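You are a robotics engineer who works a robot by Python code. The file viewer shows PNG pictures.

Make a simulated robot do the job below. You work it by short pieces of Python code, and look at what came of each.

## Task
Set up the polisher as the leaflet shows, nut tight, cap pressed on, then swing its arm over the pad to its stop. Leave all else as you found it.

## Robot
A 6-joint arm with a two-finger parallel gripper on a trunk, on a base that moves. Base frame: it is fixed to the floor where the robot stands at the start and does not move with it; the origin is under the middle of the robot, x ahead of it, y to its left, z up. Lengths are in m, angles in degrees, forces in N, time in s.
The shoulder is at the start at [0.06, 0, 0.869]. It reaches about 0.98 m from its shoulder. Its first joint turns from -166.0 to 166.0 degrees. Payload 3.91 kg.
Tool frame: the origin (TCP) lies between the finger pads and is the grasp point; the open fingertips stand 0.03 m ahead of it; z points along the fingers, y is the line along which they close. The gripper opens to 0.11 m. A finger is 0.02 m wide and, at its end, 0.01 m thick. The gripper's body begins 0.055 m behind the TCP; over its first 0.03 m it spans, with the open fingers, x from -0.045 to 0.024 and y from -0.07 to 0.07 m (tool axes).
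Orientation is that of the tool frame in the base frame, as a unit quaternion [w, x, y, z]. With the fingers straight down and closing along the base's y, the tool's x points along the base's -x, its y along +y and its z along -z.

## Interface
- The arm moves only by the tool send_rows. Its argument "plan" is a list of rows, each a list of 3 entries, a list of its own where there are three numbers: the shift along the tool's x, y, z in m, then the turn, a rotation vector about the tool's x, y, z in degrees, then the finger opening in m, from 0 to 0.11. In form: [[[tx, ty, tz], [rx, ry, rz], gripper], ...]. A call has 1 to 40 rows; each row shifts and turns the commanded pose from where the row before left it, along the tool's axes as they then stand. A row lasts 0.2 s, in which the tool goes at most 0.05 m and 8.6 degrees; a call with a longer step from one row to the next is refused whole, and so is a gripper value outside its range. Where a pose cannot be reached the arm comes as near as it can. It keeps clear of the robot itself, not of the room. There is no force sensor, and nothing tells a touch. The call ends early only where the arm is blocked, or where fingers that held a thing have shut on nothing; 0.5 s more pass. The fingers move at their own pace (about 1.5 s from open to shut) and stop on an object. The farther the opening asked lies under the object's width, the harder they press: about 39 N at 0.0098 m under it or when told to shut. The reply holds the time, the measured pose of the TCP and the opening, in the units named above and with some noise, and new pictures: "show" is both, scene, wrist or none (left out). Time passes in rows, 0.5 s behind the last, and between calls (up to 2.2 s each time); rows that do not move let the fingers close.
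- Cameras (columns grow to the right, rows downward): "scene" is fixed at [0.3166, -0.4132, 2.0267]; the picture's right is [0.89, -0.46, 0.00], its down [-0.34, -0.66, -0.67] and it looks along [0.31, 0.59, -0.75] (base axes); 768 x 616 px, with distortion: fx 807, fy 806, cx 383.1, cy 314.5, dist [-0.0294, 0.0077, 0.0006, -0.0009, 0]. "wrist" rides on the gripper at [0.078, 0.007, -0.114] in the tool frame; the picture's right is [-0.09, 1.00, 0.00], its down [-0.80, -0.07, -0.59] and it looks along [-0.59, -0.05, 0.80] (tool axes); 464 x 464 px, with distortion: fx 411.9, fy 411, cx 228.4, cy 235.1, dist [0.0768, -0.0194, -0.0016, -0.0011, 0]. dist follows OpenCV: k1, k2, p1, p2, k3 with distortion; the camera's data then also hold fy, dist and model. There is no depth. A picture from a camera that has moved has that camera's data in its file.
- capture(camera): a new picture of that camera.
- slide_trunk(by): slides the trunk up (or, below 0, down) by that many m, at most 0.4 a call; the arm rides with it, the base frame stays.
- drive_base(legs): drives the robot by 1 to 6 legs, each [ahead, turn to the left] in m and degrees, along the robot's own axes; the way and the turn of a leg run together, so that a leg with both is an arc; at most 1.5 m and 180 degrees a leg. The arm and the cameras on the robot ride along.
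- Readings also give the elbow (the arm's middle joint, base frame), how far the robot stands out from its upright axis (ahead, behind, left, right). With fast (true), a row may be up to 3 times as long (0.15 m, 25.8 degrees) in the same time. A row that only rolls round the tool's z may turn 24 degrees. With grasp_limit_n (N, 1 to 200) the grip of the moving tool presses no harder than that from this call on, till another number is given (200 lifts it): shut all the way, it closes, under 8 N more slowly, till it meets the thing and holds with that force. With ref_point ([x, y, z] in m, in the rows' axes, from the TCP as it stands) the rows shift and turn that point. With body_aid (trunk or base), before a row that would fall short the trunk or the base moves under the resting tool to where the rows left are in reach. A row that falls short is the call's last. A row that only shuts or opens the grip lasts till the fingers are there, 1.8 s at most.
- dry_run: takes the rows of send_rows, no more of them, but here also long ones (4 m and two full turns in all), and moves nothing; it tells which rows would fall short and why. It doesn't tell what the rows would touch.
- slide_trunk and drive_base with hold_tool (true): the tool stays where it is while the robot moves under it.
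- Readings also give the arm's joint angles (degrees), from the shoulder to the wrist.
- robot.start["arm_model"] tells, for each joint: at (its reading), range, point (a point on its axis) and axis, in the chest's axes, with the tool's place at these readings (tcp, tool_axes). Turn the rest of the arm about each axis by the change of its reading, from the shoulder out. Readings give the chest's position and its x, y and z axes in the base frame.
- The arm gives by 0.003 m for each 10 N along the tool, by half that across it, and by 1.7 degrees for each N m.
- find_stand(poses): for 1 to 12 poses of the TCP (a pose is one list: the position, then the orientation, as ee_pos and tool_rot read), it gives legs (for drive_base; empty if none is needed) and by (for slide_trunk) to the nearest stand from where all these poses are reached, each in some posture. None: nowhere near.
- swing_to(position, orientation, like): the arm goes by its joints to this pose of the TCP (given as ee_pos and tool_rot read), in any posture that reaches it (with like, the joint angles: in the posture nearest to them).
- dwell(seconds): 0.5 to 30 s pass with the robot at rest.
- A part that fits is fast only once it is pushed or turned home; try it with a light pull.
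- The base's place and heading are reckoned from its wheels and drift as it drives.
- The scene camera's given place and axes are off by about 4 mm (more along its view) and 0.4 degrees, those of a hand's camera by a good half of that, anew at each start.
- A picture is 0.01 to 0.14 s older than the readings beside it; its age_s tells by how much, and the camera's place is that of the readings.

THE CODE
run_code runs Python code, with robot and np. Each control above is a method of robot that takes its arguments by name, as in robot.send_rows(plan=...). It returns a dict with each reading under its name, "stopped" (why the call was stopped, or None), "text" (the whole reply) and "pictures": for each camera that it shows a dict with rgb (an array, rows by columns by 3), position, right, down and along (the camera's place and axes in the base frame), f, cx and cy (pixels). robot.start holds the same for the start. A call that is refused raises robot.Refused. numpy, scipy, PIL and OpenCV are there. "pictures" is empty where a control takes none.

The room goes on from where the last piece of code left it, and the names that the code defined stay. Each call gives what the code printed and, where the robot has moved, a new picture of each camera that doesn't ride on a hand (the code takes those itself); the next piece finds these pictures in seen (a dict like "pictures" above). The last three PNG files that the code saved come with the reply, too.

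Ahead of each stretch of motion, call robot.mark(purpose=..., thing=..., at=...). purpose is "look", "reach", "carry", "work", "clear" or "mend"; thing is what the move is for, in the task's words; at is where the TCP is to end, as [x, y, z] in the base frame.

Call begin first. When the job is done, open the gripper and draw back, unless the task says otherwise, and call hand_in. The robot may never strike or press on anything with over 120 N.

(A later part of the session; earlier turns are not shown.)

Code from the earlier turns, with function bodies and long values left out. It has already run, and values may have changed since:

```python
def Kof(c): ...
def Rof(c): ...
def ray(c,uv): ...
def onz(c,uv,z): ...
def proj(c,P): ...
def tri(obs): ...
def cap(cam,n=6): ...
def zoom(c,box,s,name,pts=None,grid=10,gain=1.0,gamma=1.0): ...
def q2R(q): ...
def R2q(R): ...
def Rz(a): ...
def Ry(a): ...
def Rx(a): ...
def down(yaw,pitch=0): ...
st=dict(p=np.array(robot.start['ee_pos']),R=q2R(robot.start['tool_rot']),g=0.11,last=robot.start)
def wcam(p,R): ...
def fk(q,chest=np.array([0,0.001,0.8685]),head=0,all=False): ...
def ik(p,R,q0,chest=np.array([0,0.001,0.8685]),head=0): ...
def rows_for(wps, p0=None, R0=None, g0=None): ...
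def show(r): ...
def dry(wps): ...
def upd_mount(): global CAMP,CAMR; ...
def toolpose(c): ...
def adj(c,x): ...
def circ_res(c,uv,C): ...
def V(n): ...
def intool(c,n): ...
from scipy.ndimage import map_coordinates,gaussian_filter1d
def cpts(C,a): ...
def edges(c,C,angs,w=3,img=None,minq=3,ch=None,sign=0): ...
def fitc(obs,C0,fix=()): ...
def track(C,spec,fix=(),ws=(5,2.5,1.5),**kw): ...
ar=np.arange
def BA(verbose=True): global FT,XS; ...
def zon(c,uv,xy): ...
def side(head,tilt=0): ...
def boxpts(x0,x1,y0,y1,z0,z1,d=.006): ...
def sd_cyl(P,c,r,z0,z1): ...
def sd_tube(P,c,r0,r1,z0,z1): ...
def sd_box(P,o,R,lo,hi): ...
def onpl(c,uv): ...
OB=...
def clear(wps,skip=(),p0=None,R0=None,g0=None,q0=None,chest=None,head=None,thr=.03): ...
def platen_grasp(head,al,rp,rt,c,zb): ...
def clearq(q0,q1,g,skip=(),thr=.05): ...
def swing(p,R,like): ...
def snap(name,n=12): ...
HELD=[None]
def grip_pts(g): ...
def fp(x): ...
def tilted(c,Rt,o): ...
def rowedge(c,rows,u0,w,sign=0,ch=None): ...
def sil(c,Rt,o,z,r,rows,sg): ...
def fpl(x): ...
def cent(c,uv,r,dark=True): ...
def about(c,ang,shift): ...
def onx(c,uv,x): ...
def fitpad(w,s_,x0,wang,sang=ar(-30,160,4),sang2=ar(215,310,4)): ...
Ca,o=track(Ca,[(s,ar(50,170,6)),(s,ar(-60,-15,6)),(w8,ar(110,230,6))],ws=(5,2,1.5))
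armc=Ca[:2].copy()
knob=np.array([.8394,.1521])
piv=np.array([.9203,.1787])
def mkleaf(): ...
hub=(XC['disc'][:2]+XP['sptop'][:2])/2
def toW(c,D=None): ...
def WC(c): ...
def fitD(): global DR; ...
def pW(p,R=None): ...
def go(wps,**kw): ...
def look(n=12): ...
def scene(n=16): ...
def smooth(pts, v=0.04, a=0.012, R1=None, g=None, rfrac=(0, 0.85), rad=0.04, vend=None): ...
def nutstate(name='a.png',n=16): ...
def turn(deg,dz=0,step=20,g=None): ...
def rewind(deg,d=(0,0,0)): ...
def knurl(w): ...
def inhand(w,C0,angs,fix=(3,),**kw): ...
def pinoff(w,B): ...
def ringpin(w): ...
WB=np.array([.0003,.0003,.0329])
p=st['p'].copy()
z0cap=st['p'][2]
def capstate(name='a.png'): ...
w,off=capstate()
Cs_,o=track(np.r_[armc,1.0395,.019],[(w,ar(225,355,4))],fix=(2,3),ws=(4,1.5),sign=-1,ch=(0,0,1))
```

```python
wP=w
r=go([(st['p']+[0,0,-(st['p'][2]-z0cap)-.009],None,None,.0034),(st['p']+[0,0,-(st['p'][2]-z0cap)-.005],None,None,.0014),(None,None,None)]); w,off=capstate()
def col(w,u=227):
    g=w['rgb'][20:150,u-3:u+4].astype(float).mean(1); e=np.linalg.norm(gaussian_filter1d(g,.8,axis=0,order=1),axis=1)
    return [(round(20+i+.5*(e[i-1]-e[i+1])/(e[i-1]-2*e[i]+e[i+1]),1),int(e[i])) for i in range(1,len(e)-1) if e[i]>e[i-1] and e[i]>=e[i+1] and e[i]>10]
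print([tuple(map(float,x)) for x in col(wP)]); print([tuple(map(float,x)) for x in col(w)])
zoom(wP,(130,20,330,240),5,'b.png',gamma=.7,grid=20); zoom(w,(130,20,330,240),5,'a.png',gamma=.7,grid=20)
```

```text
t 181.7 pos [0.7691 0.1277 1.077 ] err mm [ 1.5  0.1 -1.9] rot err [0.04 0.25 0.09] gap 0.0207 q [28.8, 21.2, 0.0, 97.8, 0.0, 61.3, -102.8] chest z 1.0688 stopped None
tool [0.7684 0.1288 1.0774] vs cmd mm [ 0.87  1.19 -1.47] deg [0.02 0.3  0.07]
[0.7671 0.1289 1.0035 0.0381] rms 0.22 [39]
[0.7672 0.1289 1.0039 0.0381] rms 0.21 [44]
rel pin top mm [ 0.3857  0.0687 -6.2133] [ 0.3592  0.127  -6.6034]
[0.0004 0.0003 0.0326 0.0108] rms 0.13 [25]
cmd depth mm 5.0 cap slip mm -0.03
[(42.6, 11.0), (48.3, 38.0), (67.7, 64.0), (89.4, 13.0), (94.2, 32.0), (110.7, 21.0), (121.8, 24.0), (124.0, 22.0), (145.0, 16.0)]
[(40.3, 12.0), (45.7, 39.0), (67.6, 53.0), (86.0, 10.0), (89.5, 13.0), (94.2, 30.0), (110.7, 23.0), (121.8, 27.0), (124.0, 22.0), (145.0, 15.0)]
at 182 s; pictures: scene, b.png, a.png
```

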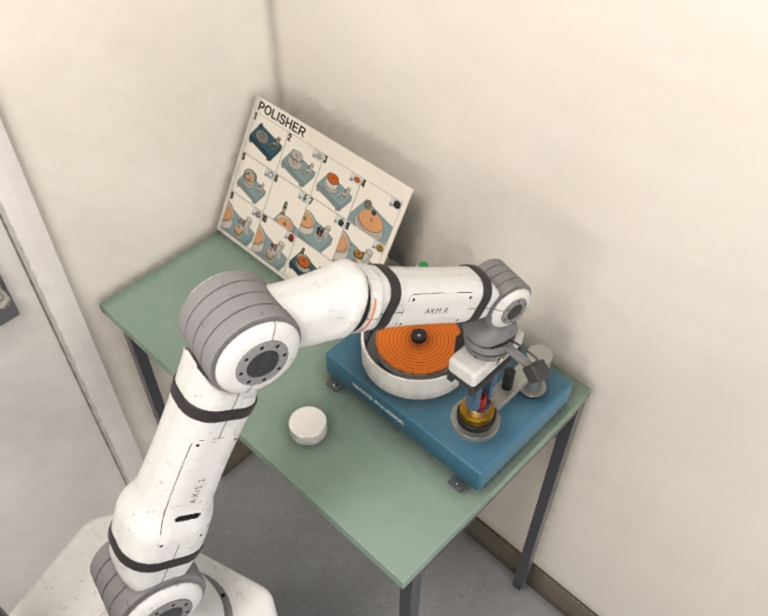

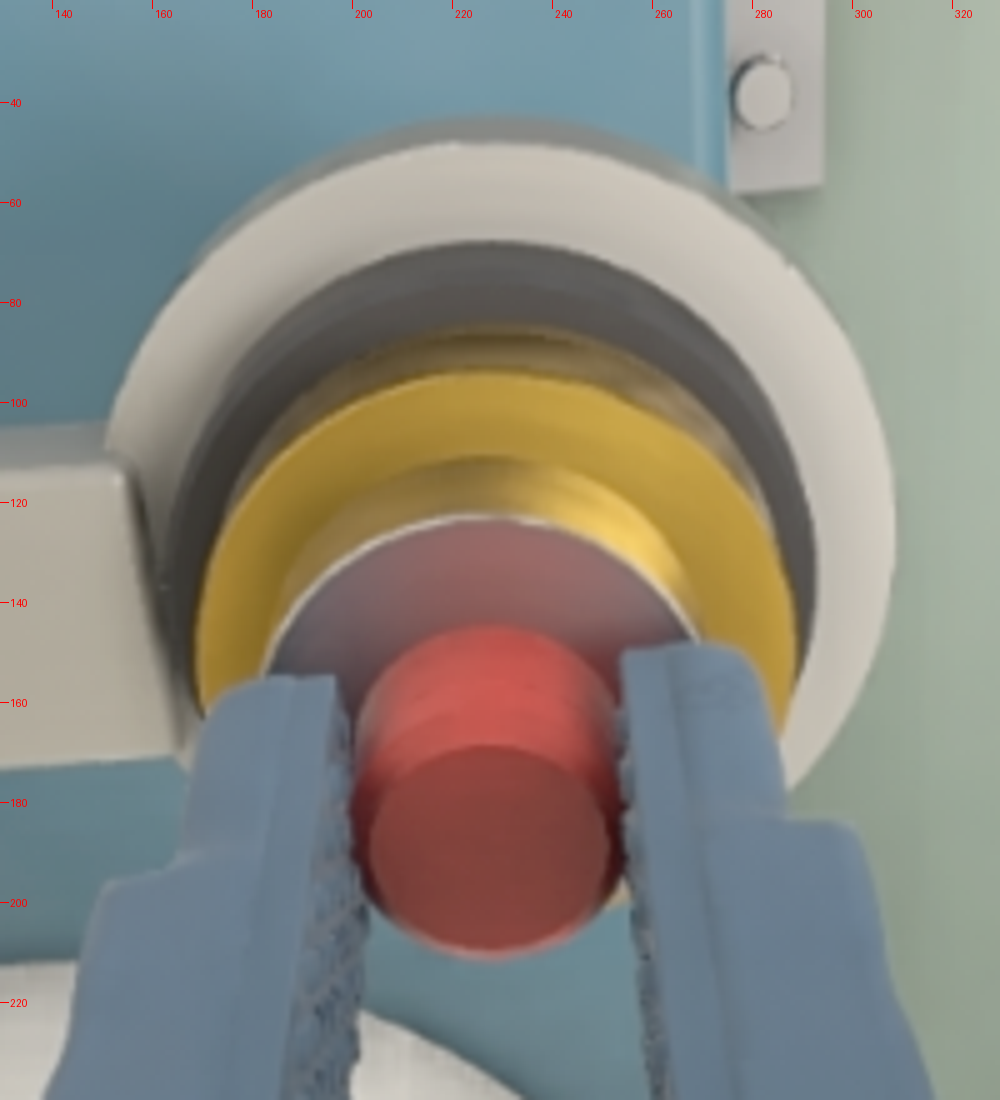

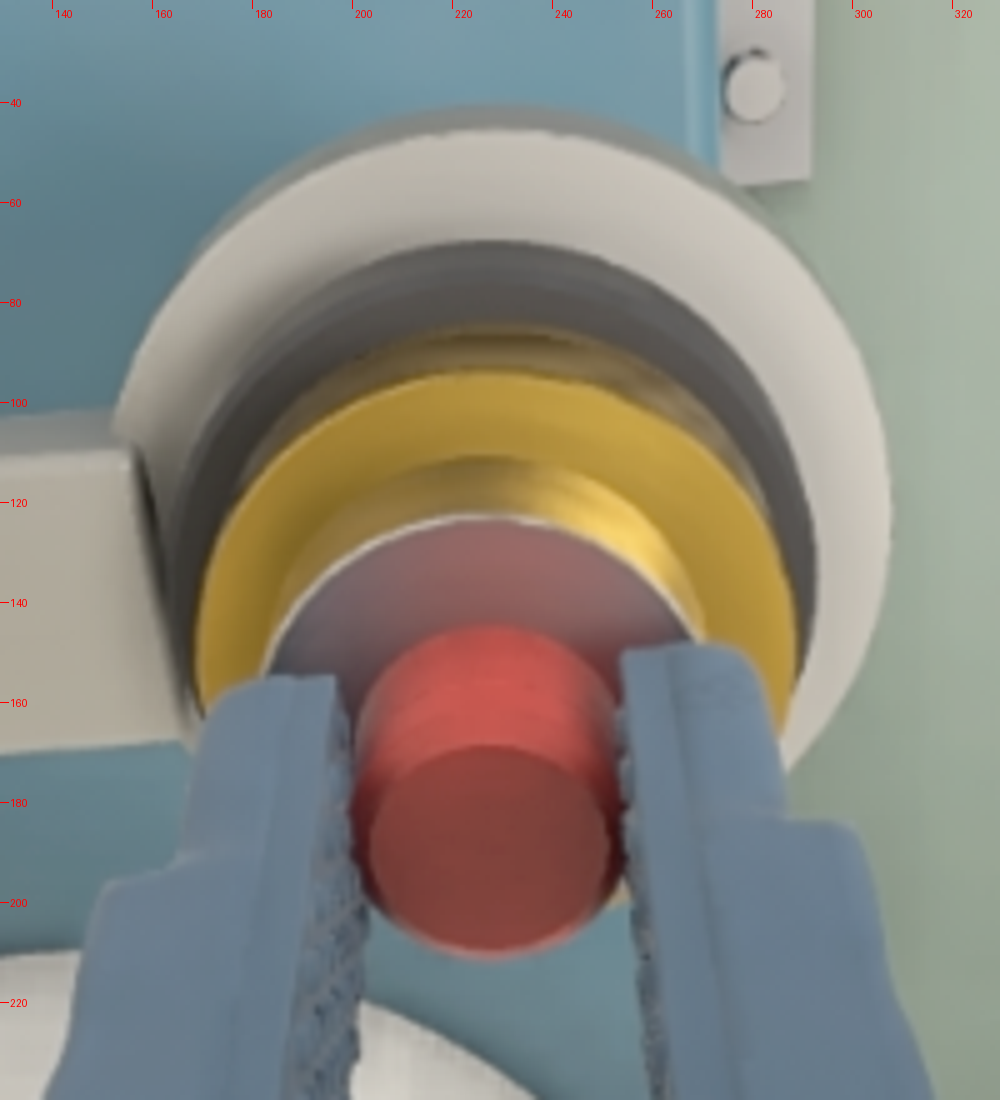

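```python
r=go([(st['p']+[-.0005,0,-.0056],None,None,.002)])
robot.mark(purpose='clear',thing='cap',at=[float(x) for x in st['p']+[0,0,.03]])
r=go([(None,None,.034)]); HELD[0]=None; w=look(12); C_,F_=ringpin(w); zoom(w,(130,20,330,240),5,'b.png',gamma=.7,grid=20)
OB['capon']=lambda P:sd_cyl(P,armc,.011,1.04,1.057)
pk=np.r_[knob-[.0005,0],1.047]
wp=smooth([st['p']+[0,0,.034],pk+[0,0,.06],pk],v=.025,a=.011,rad=.025); q=clear(wp)
robot.mark(purpose='reach',thing="polisher's arm",at=[float(x) for x in pk])
r=go(wp); w=look(16); sK=scene(16)
zoom(w,(0,0,464,300),3,'a.png',gamma=.7,grid=20,pts=proj(w,np.r_[cpts(np.r_[knob,1.0486,.008],ar(0,360,20)),cpts(np.r_[piv,1.0133,.02],ar(0,360,15)),cpts(Ca,ar(0,360,10))]))
```

```text
t 182.7 pos [0.7678 0.1277 1.0731] err mm [ 0.7  0.1 -0.2] rot err [-0.   -0.    0.09] gap 0.0207 q [28.6, 21.1, 0.0, 98.5, 0.0, 60.4, -102.6] chest z 1.0688 stopped None
t 183.5 pos [0.768  0.1278 1.073 ] err mm [ 0.9  0.2 -0.3] rot err [0.16 0.03 0.09] gap 0.0347 q [28.7, 21.2, 0.0, 98.5, 0.1, 60.4, -102.7] chest z 1.0688 stopped None
tool [0.7668 0.1288 1.0729] vs cmd mm [-0.28  1.18 -0.38] deg [-0.08  0.03  0.06]
[0.7663 0.128  1.0033 0.0381] rms 0.28 [39]
[0.7665 0.1282 1.0037 0.0298] rms 0.27 [33]
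holder rel ring mm [0.136 0.214]
{('fing', 'holder'): 7.5, ('fing', 'capon'): 6.1, ('fing', 'arm'): 7.6}
9 rows; q end [  26.5   32.2    0.    84.9   -0.    62.9 -101.1    0. ] 
 min [  27.   20.    0.   82.   -0.   61. -103.    0.] max [  28.   32.    0.   98.   -0.   69. -101.    0.] maxstep [1. 3. 0. 5. 0. 3. 1. 0.]
t 185.6 pos [0.8415 0.1533 1.0467] err mm [ 2.6  1.2 -0.3] rot err [0.16 0.03 0.09] gap 0.0347 q [27.0, 32.8, 0.0, 84.2, 0.1, 63.0, -101.0] chest z 1.0688 stopped None
tool [0.8405 0.1533 1.0466] vs cmd mm [ 1.63  1.24 -0.36] deg [-0.    0.09 -0.02]
at 186 s; pictures: scene, b.png, a.png
```

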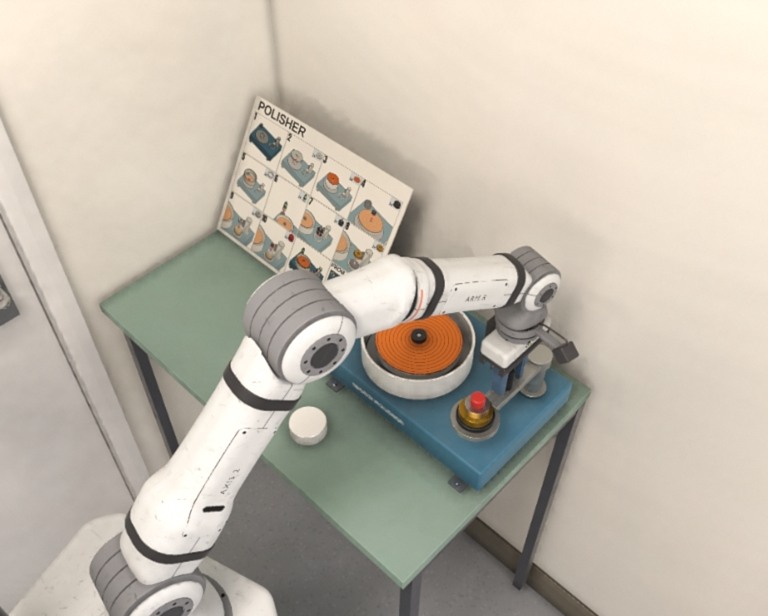

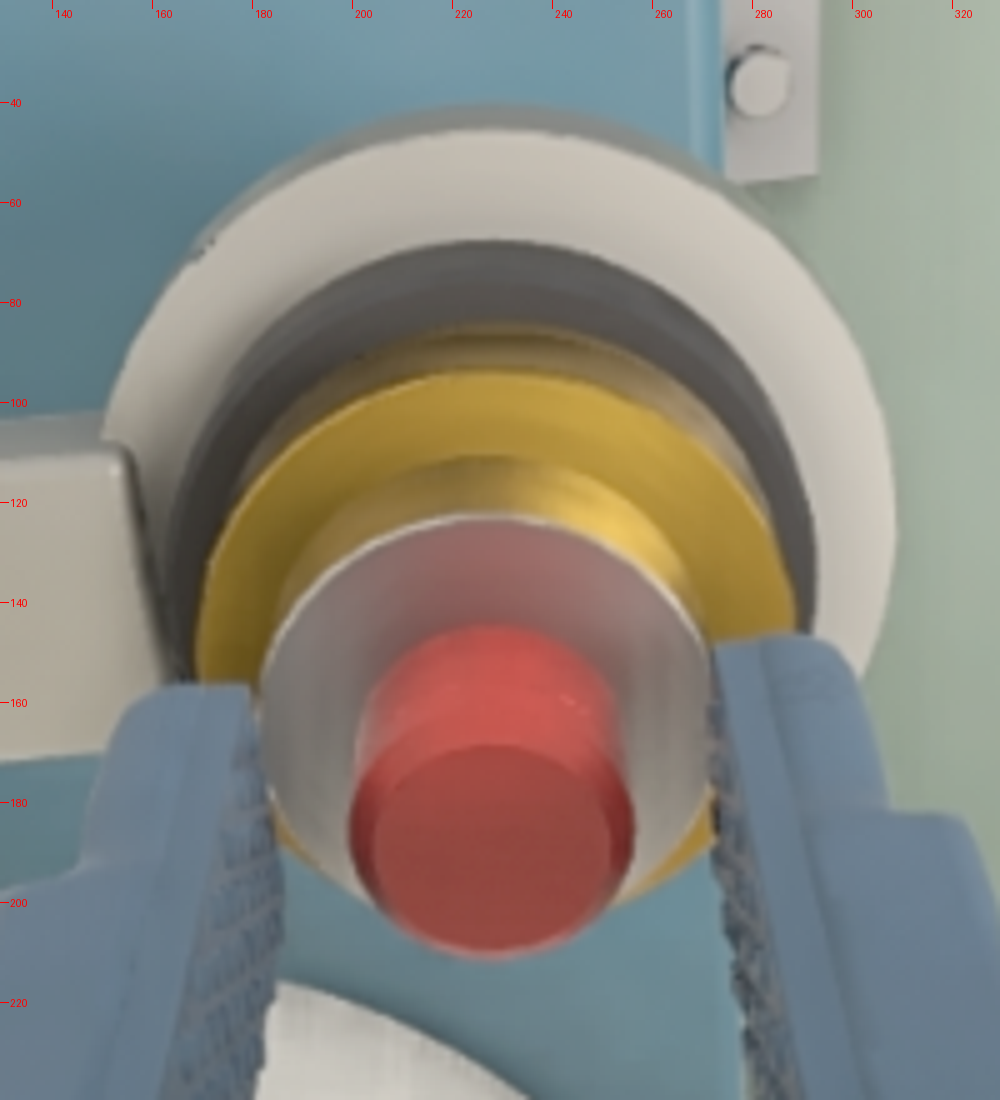

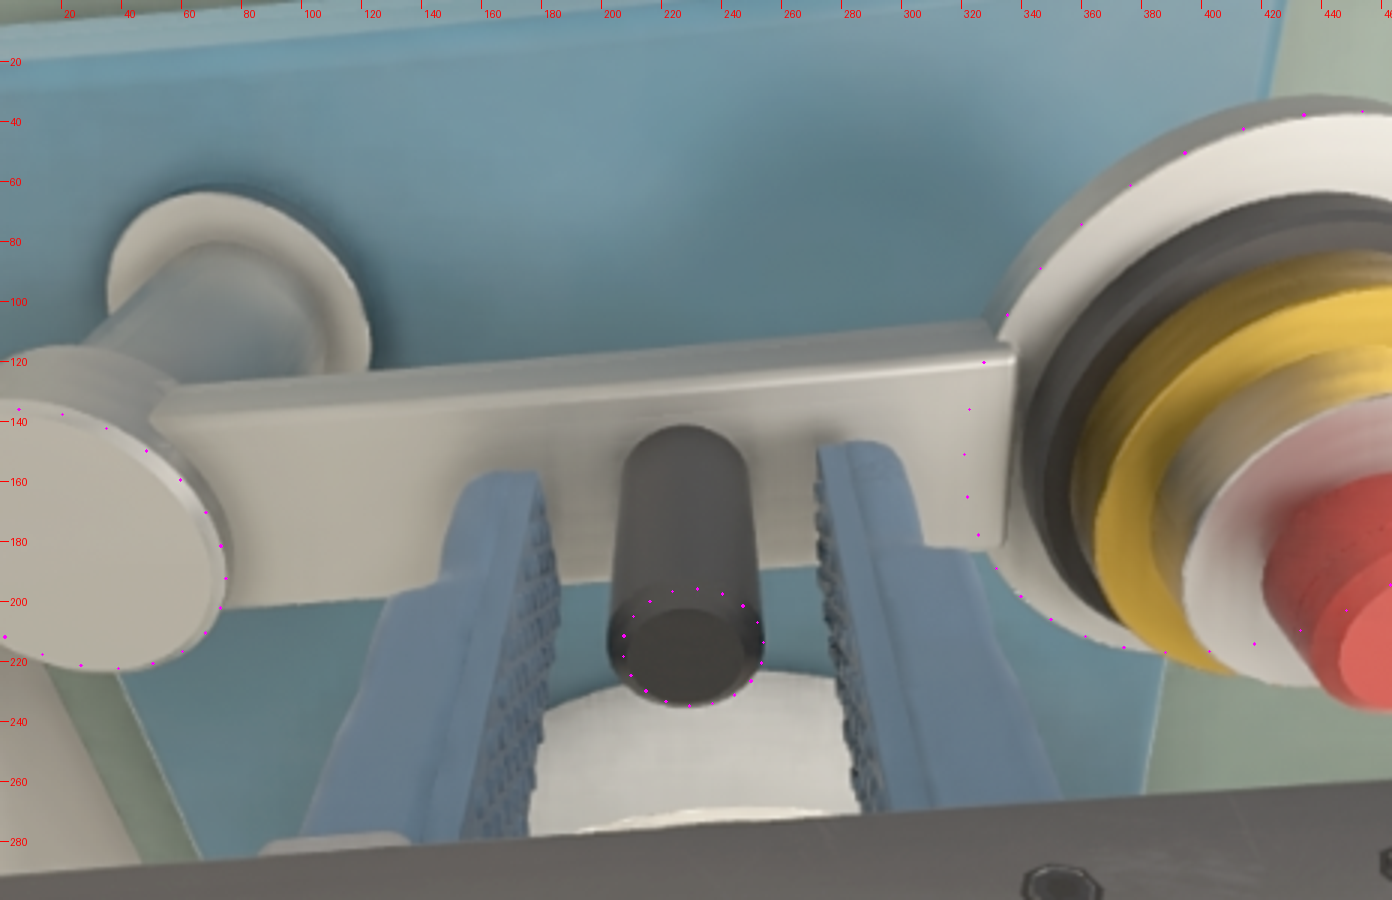

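```python
import inspect
w0=look(8); s0=scene(12)
zoom(w0,(0,0,464,464),2,'a.png',grid=50)
uv=proj(s0,np.array([[*piv,1.0],[*hub,0.96]])); print(uv)
u,v=uv.mean(0).astype(int); SB=(u-110,v-90,u+110,v+90)
zoom(s0,SB,4,'b.png',grid=20)
pc=np.r_[st['p'][:2]+(piv-knob),st['p'][2]]
print(pc)
dry([(*about(pc,-a,0),0.0) for a in ar(5,76,5)])
print(Ca)
```

```text
tool [0.8405 0.1533 1.0466] vs cmd mm [ 1.63  1.24 -0.36] deg [-0.    0.09 -0.02]
[[538.2691 358.6525]
 [417.9982 339.4303]]
[0.9198 0.1787 1.047 ]
15 every row is in reach
[0.767  0.1276 1.0039 0.0381]
at 186 s; pictures: scene, a.png, b.png
```

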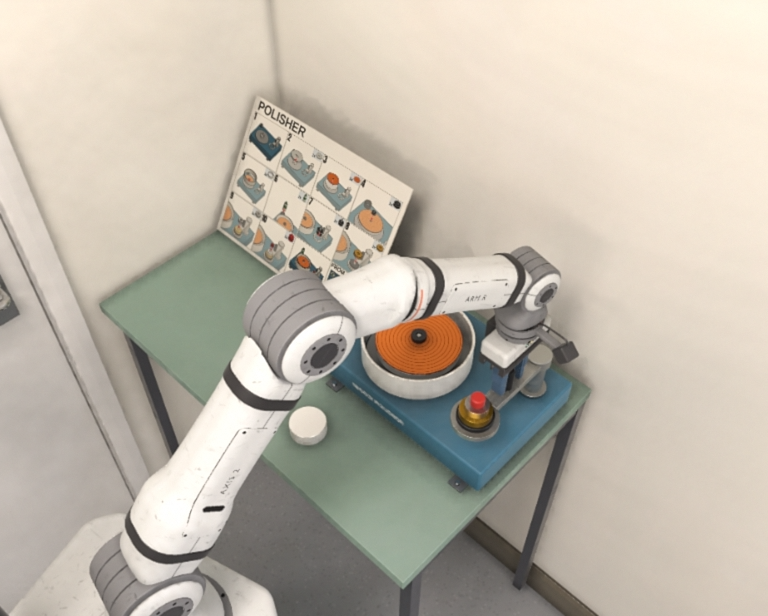

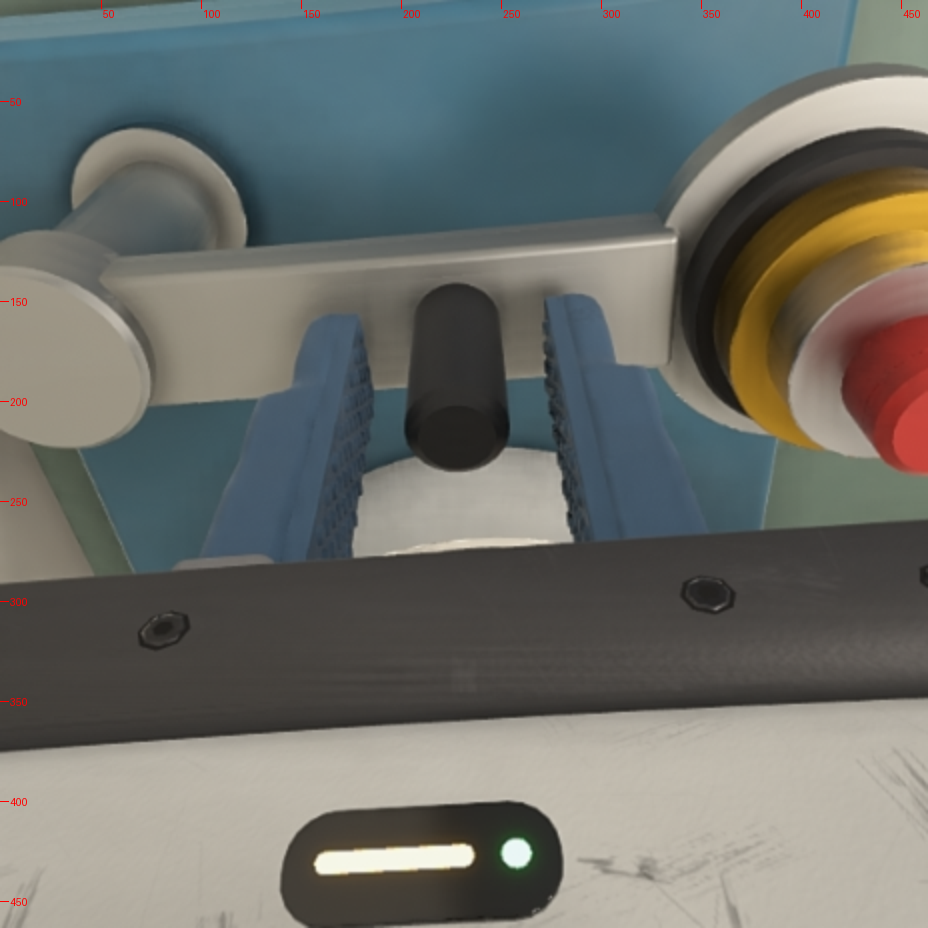

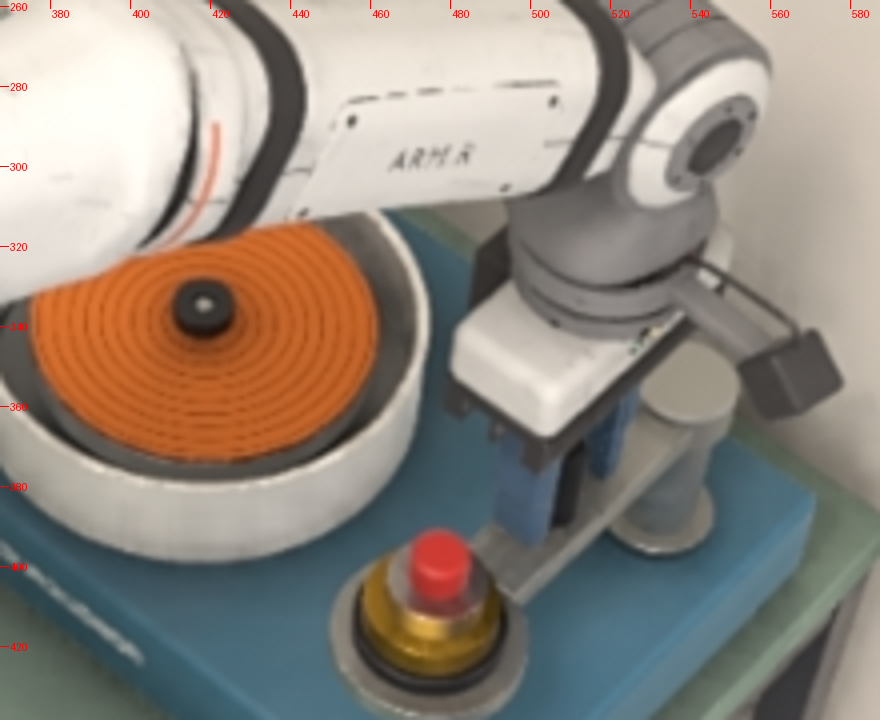

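```python
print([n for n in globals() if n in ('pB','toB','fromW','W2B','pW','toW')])
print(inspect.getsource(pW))
P_sw0=st['p'].copy(); R_sw0=st['R'].copy()
def swp(a):
    M=Rz(-a); return pc+M@(P_sw0-pc), M@R_sw0
pe=swp(67)[0]+np.array([0.003,-0.003,0])
robot.mark(purpose='work',thing="polisher's arm",at=[float(x) for x in pe])
r=go([(None,None,0.0)],grasp_limit_n=20)
w1=look(6)
zoom(w1,(0,0,464,464),2,'a.png',grid=50)
```

```text
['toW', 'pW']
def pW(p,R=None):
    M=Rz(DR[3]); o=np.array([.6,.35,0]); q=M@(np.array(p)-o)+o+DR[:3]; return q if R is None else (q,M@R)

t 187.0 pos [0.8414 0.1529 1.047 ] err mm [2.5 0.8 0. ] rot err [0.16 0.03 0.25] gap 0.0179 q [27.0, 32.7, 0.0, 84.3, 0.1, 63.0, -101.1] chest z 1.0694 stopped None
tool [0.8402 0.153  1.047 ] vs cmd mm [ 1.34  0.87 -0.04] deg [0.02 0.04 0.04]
at 187 s; pictures: scene, a.png
```

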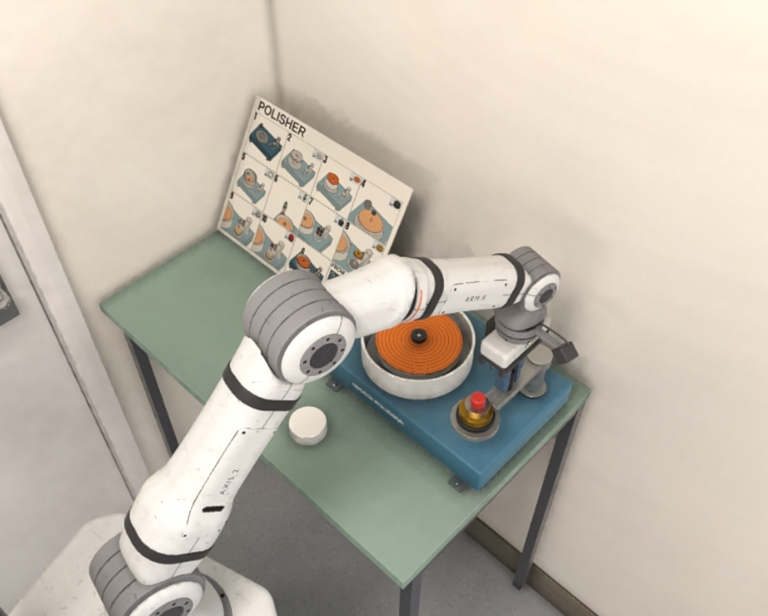

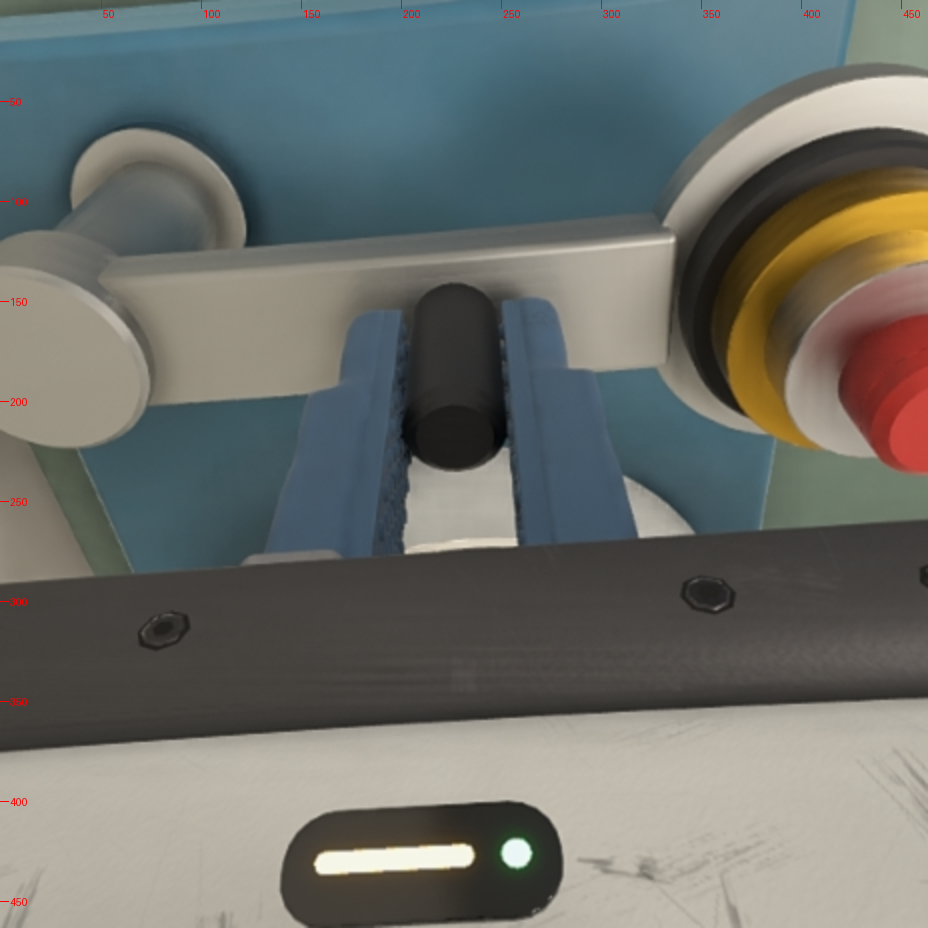

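```python
A=np.cumsum([1,2.2,3.4,4.4,5,5,5,5,5,5,4.6,3.8,2.8,1.8,1.0]); print(A[-1])
r=go([(*swp(a),0.0) for a in A])
w2=look(6)
def lag(w,a):
    p,_=swp(a); rad=(p-pc); rad/=np.linalg.norm(rad); tan=np.array([rad[1],-rad[0],0]); e=(w['tp']-p)*1e3
    print('radial %.2f tangential %.2f z %.2f'%(e@rad,e@tan,e[2]))
lag(w1,0); lag(w2,55)
zoom(w2,(0,0,464,464),2,'a.png',grid=50)
s1=scene(10); zoom(s1,SB,4,'b.png',grid=20)
```

```text
54.99999999999999
t 190.4 pos [0.8527 0.2296 1.0462] err mm [ 1.1 -0.1 -0.8] rot err [-0.21  0.15  0.09] gap 0.0179 q [20.1, 36.6, 0.0, 77.4, -0.2, 66.1, -39.0] chest z 1.0695 stopped None
tool [0.853  0.2284 1.0463] vs cmd mm [ 1.41 -1.3  -0.72] deg [-0.13  0.11 -0.05]
radial -1.54 tangential 0.41 z -0.04
radial -1.90 tangential -0.20 z -0.72
at 190 s; pictures: scene, a.png, b.png
```

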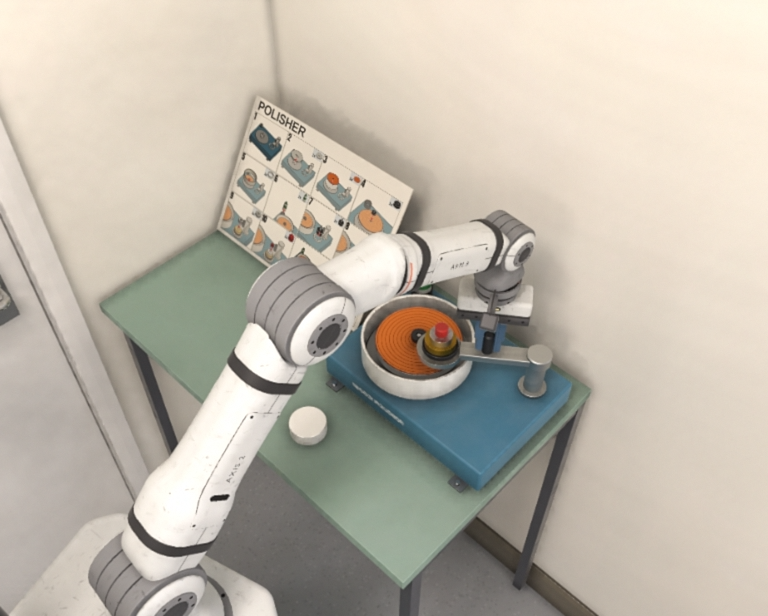

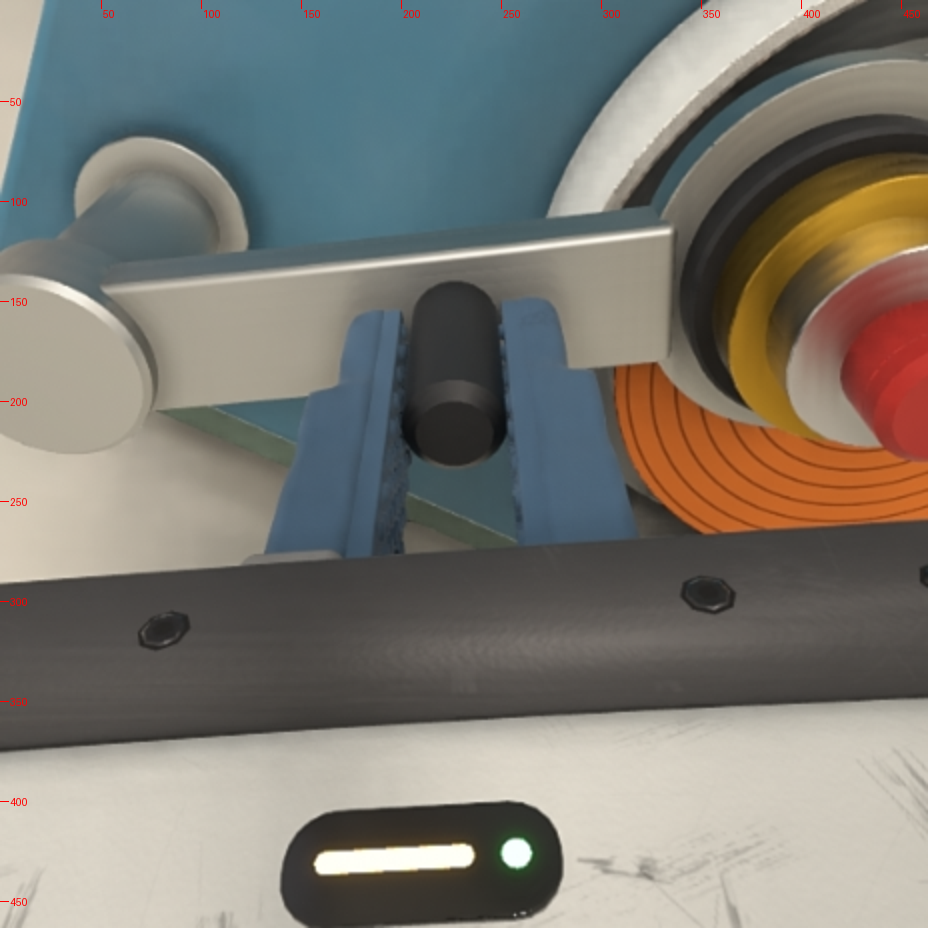

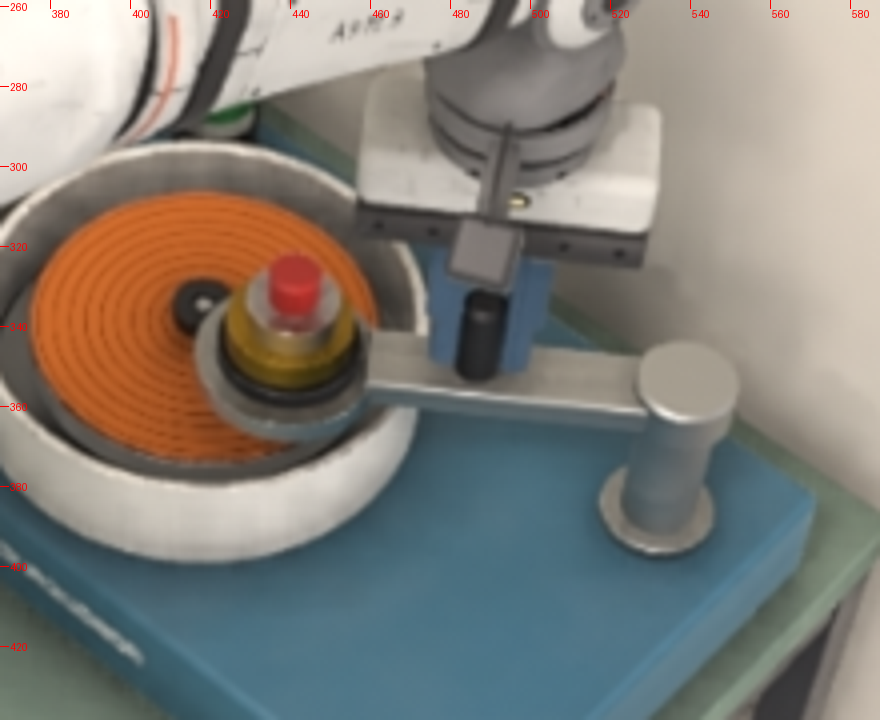

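```python
r=go([(*swp(a),0.0) for a in (56.5,58.7,61,63,64.5)])
w3=look(6); lag(w3,64.5)
zoom(w3,(0,0,464,464),2,'a.png',grid=50)
s2=scene(10); zoom(s2,SB,4,'b.png',grid=20)
```

```text
t 191.8 pos [0.8623 0.2393 1.0454] err mm [ 1.4 -0.9 -1.6] rot err [-0.24  0.27  0.3 ] gap 0.0179 q [19.4, 38.3, 0.0, 74.4, -0.1, 67.5, -29.1] chest z 1.0695 stopped None
tool [0.8606 0.2399 1.0453] vs cmd mm [-0.36 -0.37 -1.68] deg [-0.14  0.26  0.32]
radial -0.02 tangential -0.51 z -1.68
at 192 s; pictures: scene, a.png, b.png
```

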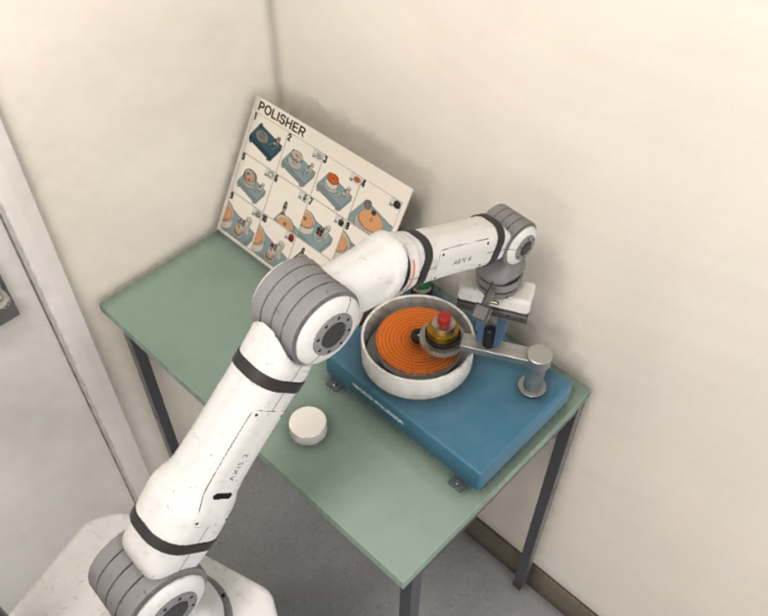

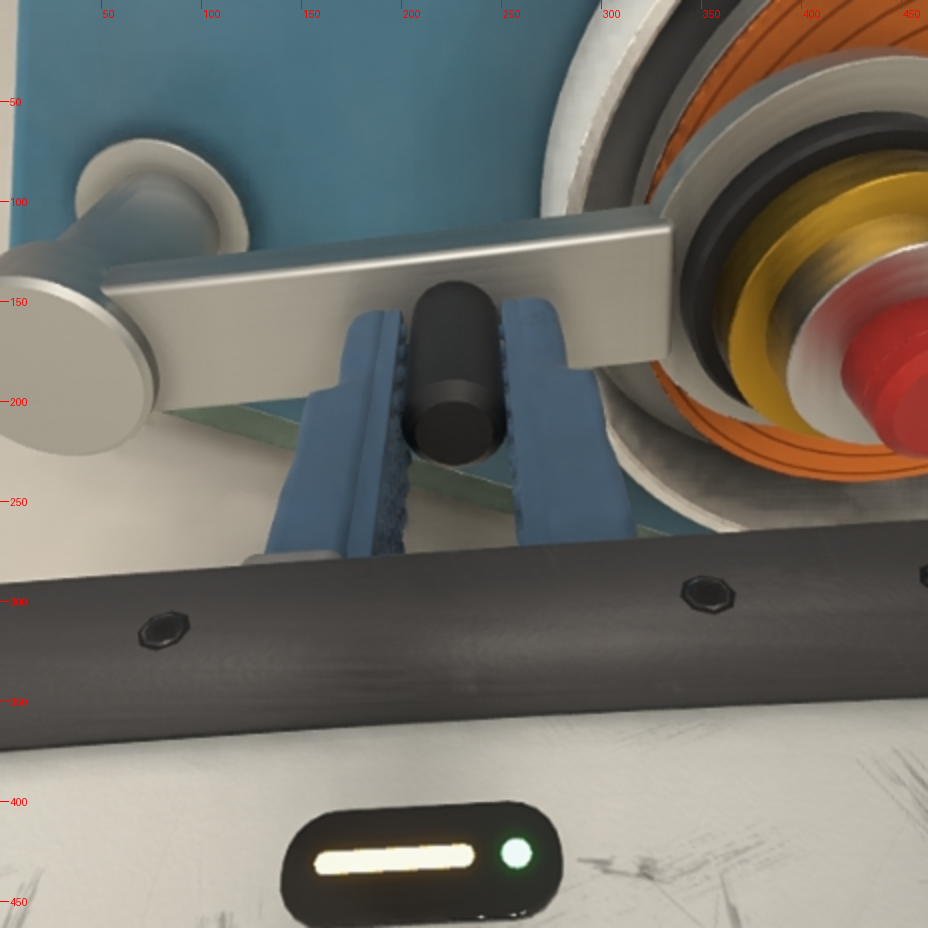

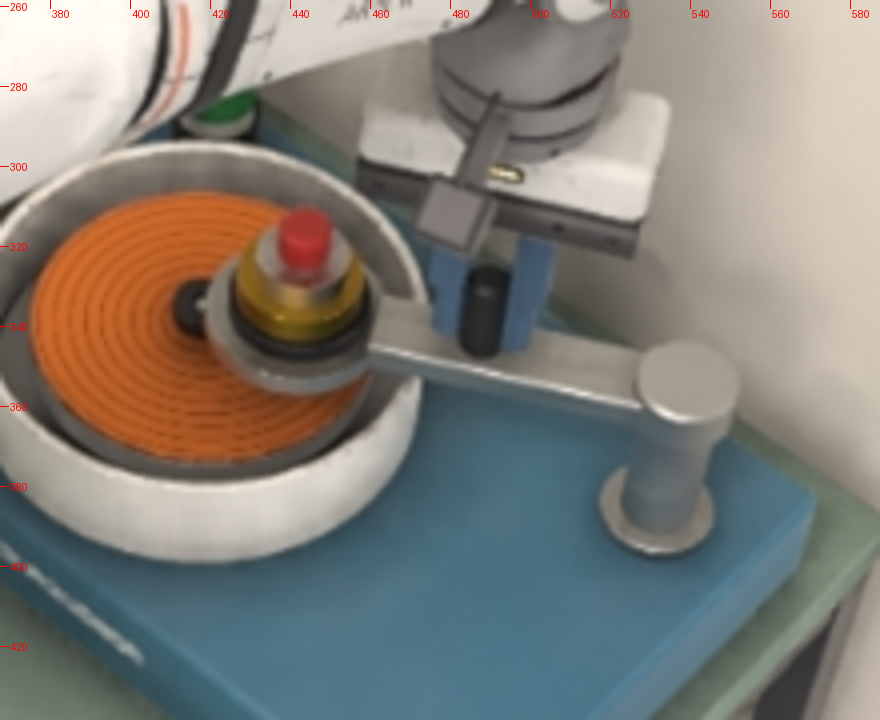

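```python
def swz(a,dz=0.001):
    p,R=swp(a); return p+[0,0,dz],R
r=go([(*swz(a,dz),0.0) for a,dz in ((66,.0002),(68,.0005),(69.7,.0008),(71,.001),(72,.001))])
w4=look(6); lag(w4,72)
zoom(w4,(0,0,464,464),2,'a.png',grid=50)
s3=scene(10)
def ringpts(a):
    c=np.r_[piv,0]+Rz(-a)@(np.r_[Ca[:2],0]-np.r_[piv,0]); return cpts(np.r_[c[:2],Ca[2:]],ar(0,360,12))
zoom(s3,(400,290,560,410),6,'b.png',grid=20,pts=proj(s3,ringpts(67)))
zoom(s0,(420,340,580,460),6,'c.png',grid=20,pts=proj(s0,ringpts(0)))
```

```text
t 193.1 pos [0.8706 0.2453 1.0474] err mm [ 1.1 -2.1 -0.6] rot err [-0.18  0.18  0.47] gap 0.0179 q [19.0, 39.9, 0.0, 71.6, -0.1, 68.7, -21.3] chest z 1.0695 stopped None
tool [0.8696 0.2469 1.0457] vs cmd mm [ 0.1  -0.47 -2.27] deg [-0.05  0.12  0.38]
radial -0.44 tangential -0.19 z -1.27
at 193 s; pictures: scene, a.png, b.png, c.png
```

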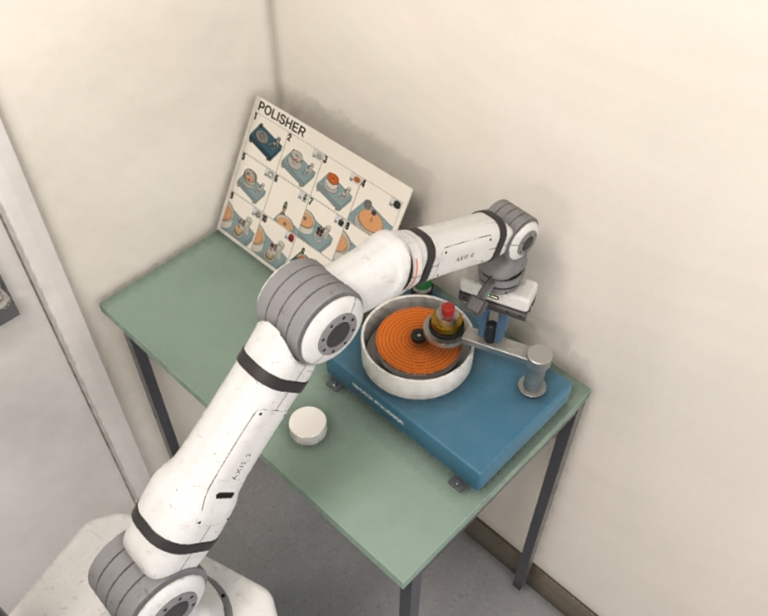

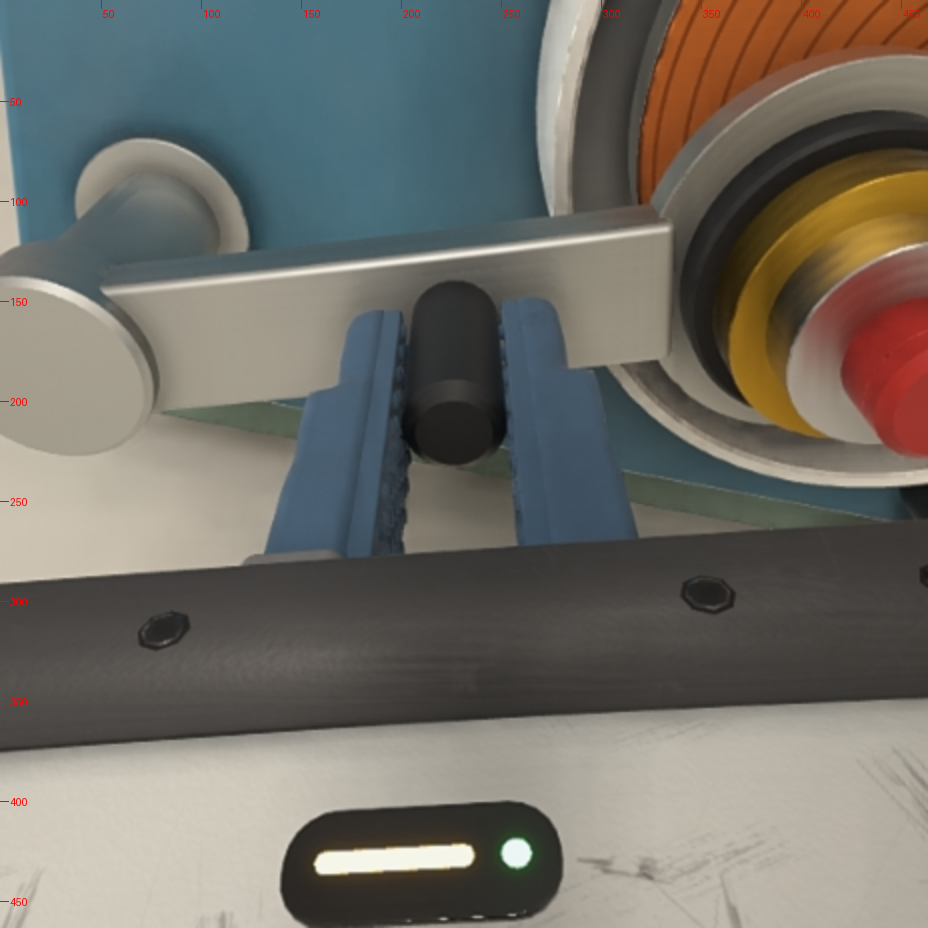

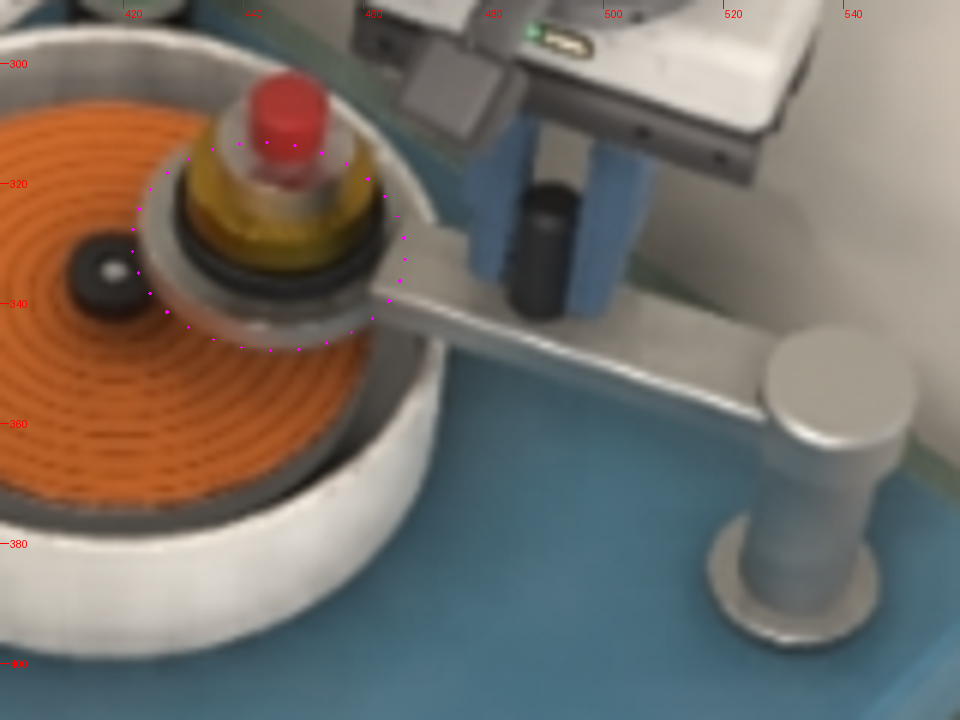

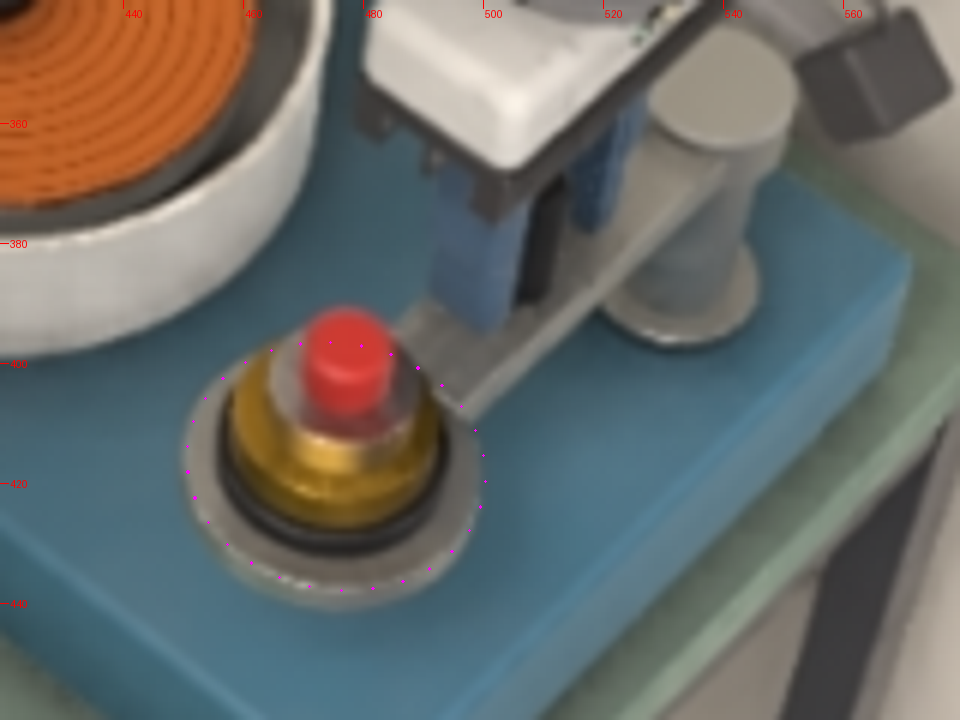

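```python
r=go([(*swz(a),0.0) for a in (73.2,74.8,76.4,77.5)])
w5=look(6); lag(w5,77.5)
zoom(w5,(0,0,464,464),2,'a.png',grid=50)
s4=scene(10)
zoom(s4,(400,290,560,410),6,'b.png',grid=20,pts=proj(s4,ringpts(75)))
```

```text
t 194.4 pos [0.8712 0.2461 1.0465] err mm [-5.2 -5.8 -1.5] rot err [-0.09  0.33  0.21] gap 0.0178 q [18.9, 40.5, 0.0, 70.6, -0.2, 69.3, -15.5] chest z 1.0695 stopped None
tool [0.8718 0.2468 1.0459] vs cmd mm [-4.48 -5.08 -2.06] deg [-0.18  0.38  0.24]
radial -2.08 tangential -6.45 z -1.06
at 194 s; pictures: scene, a.png, b.png
```

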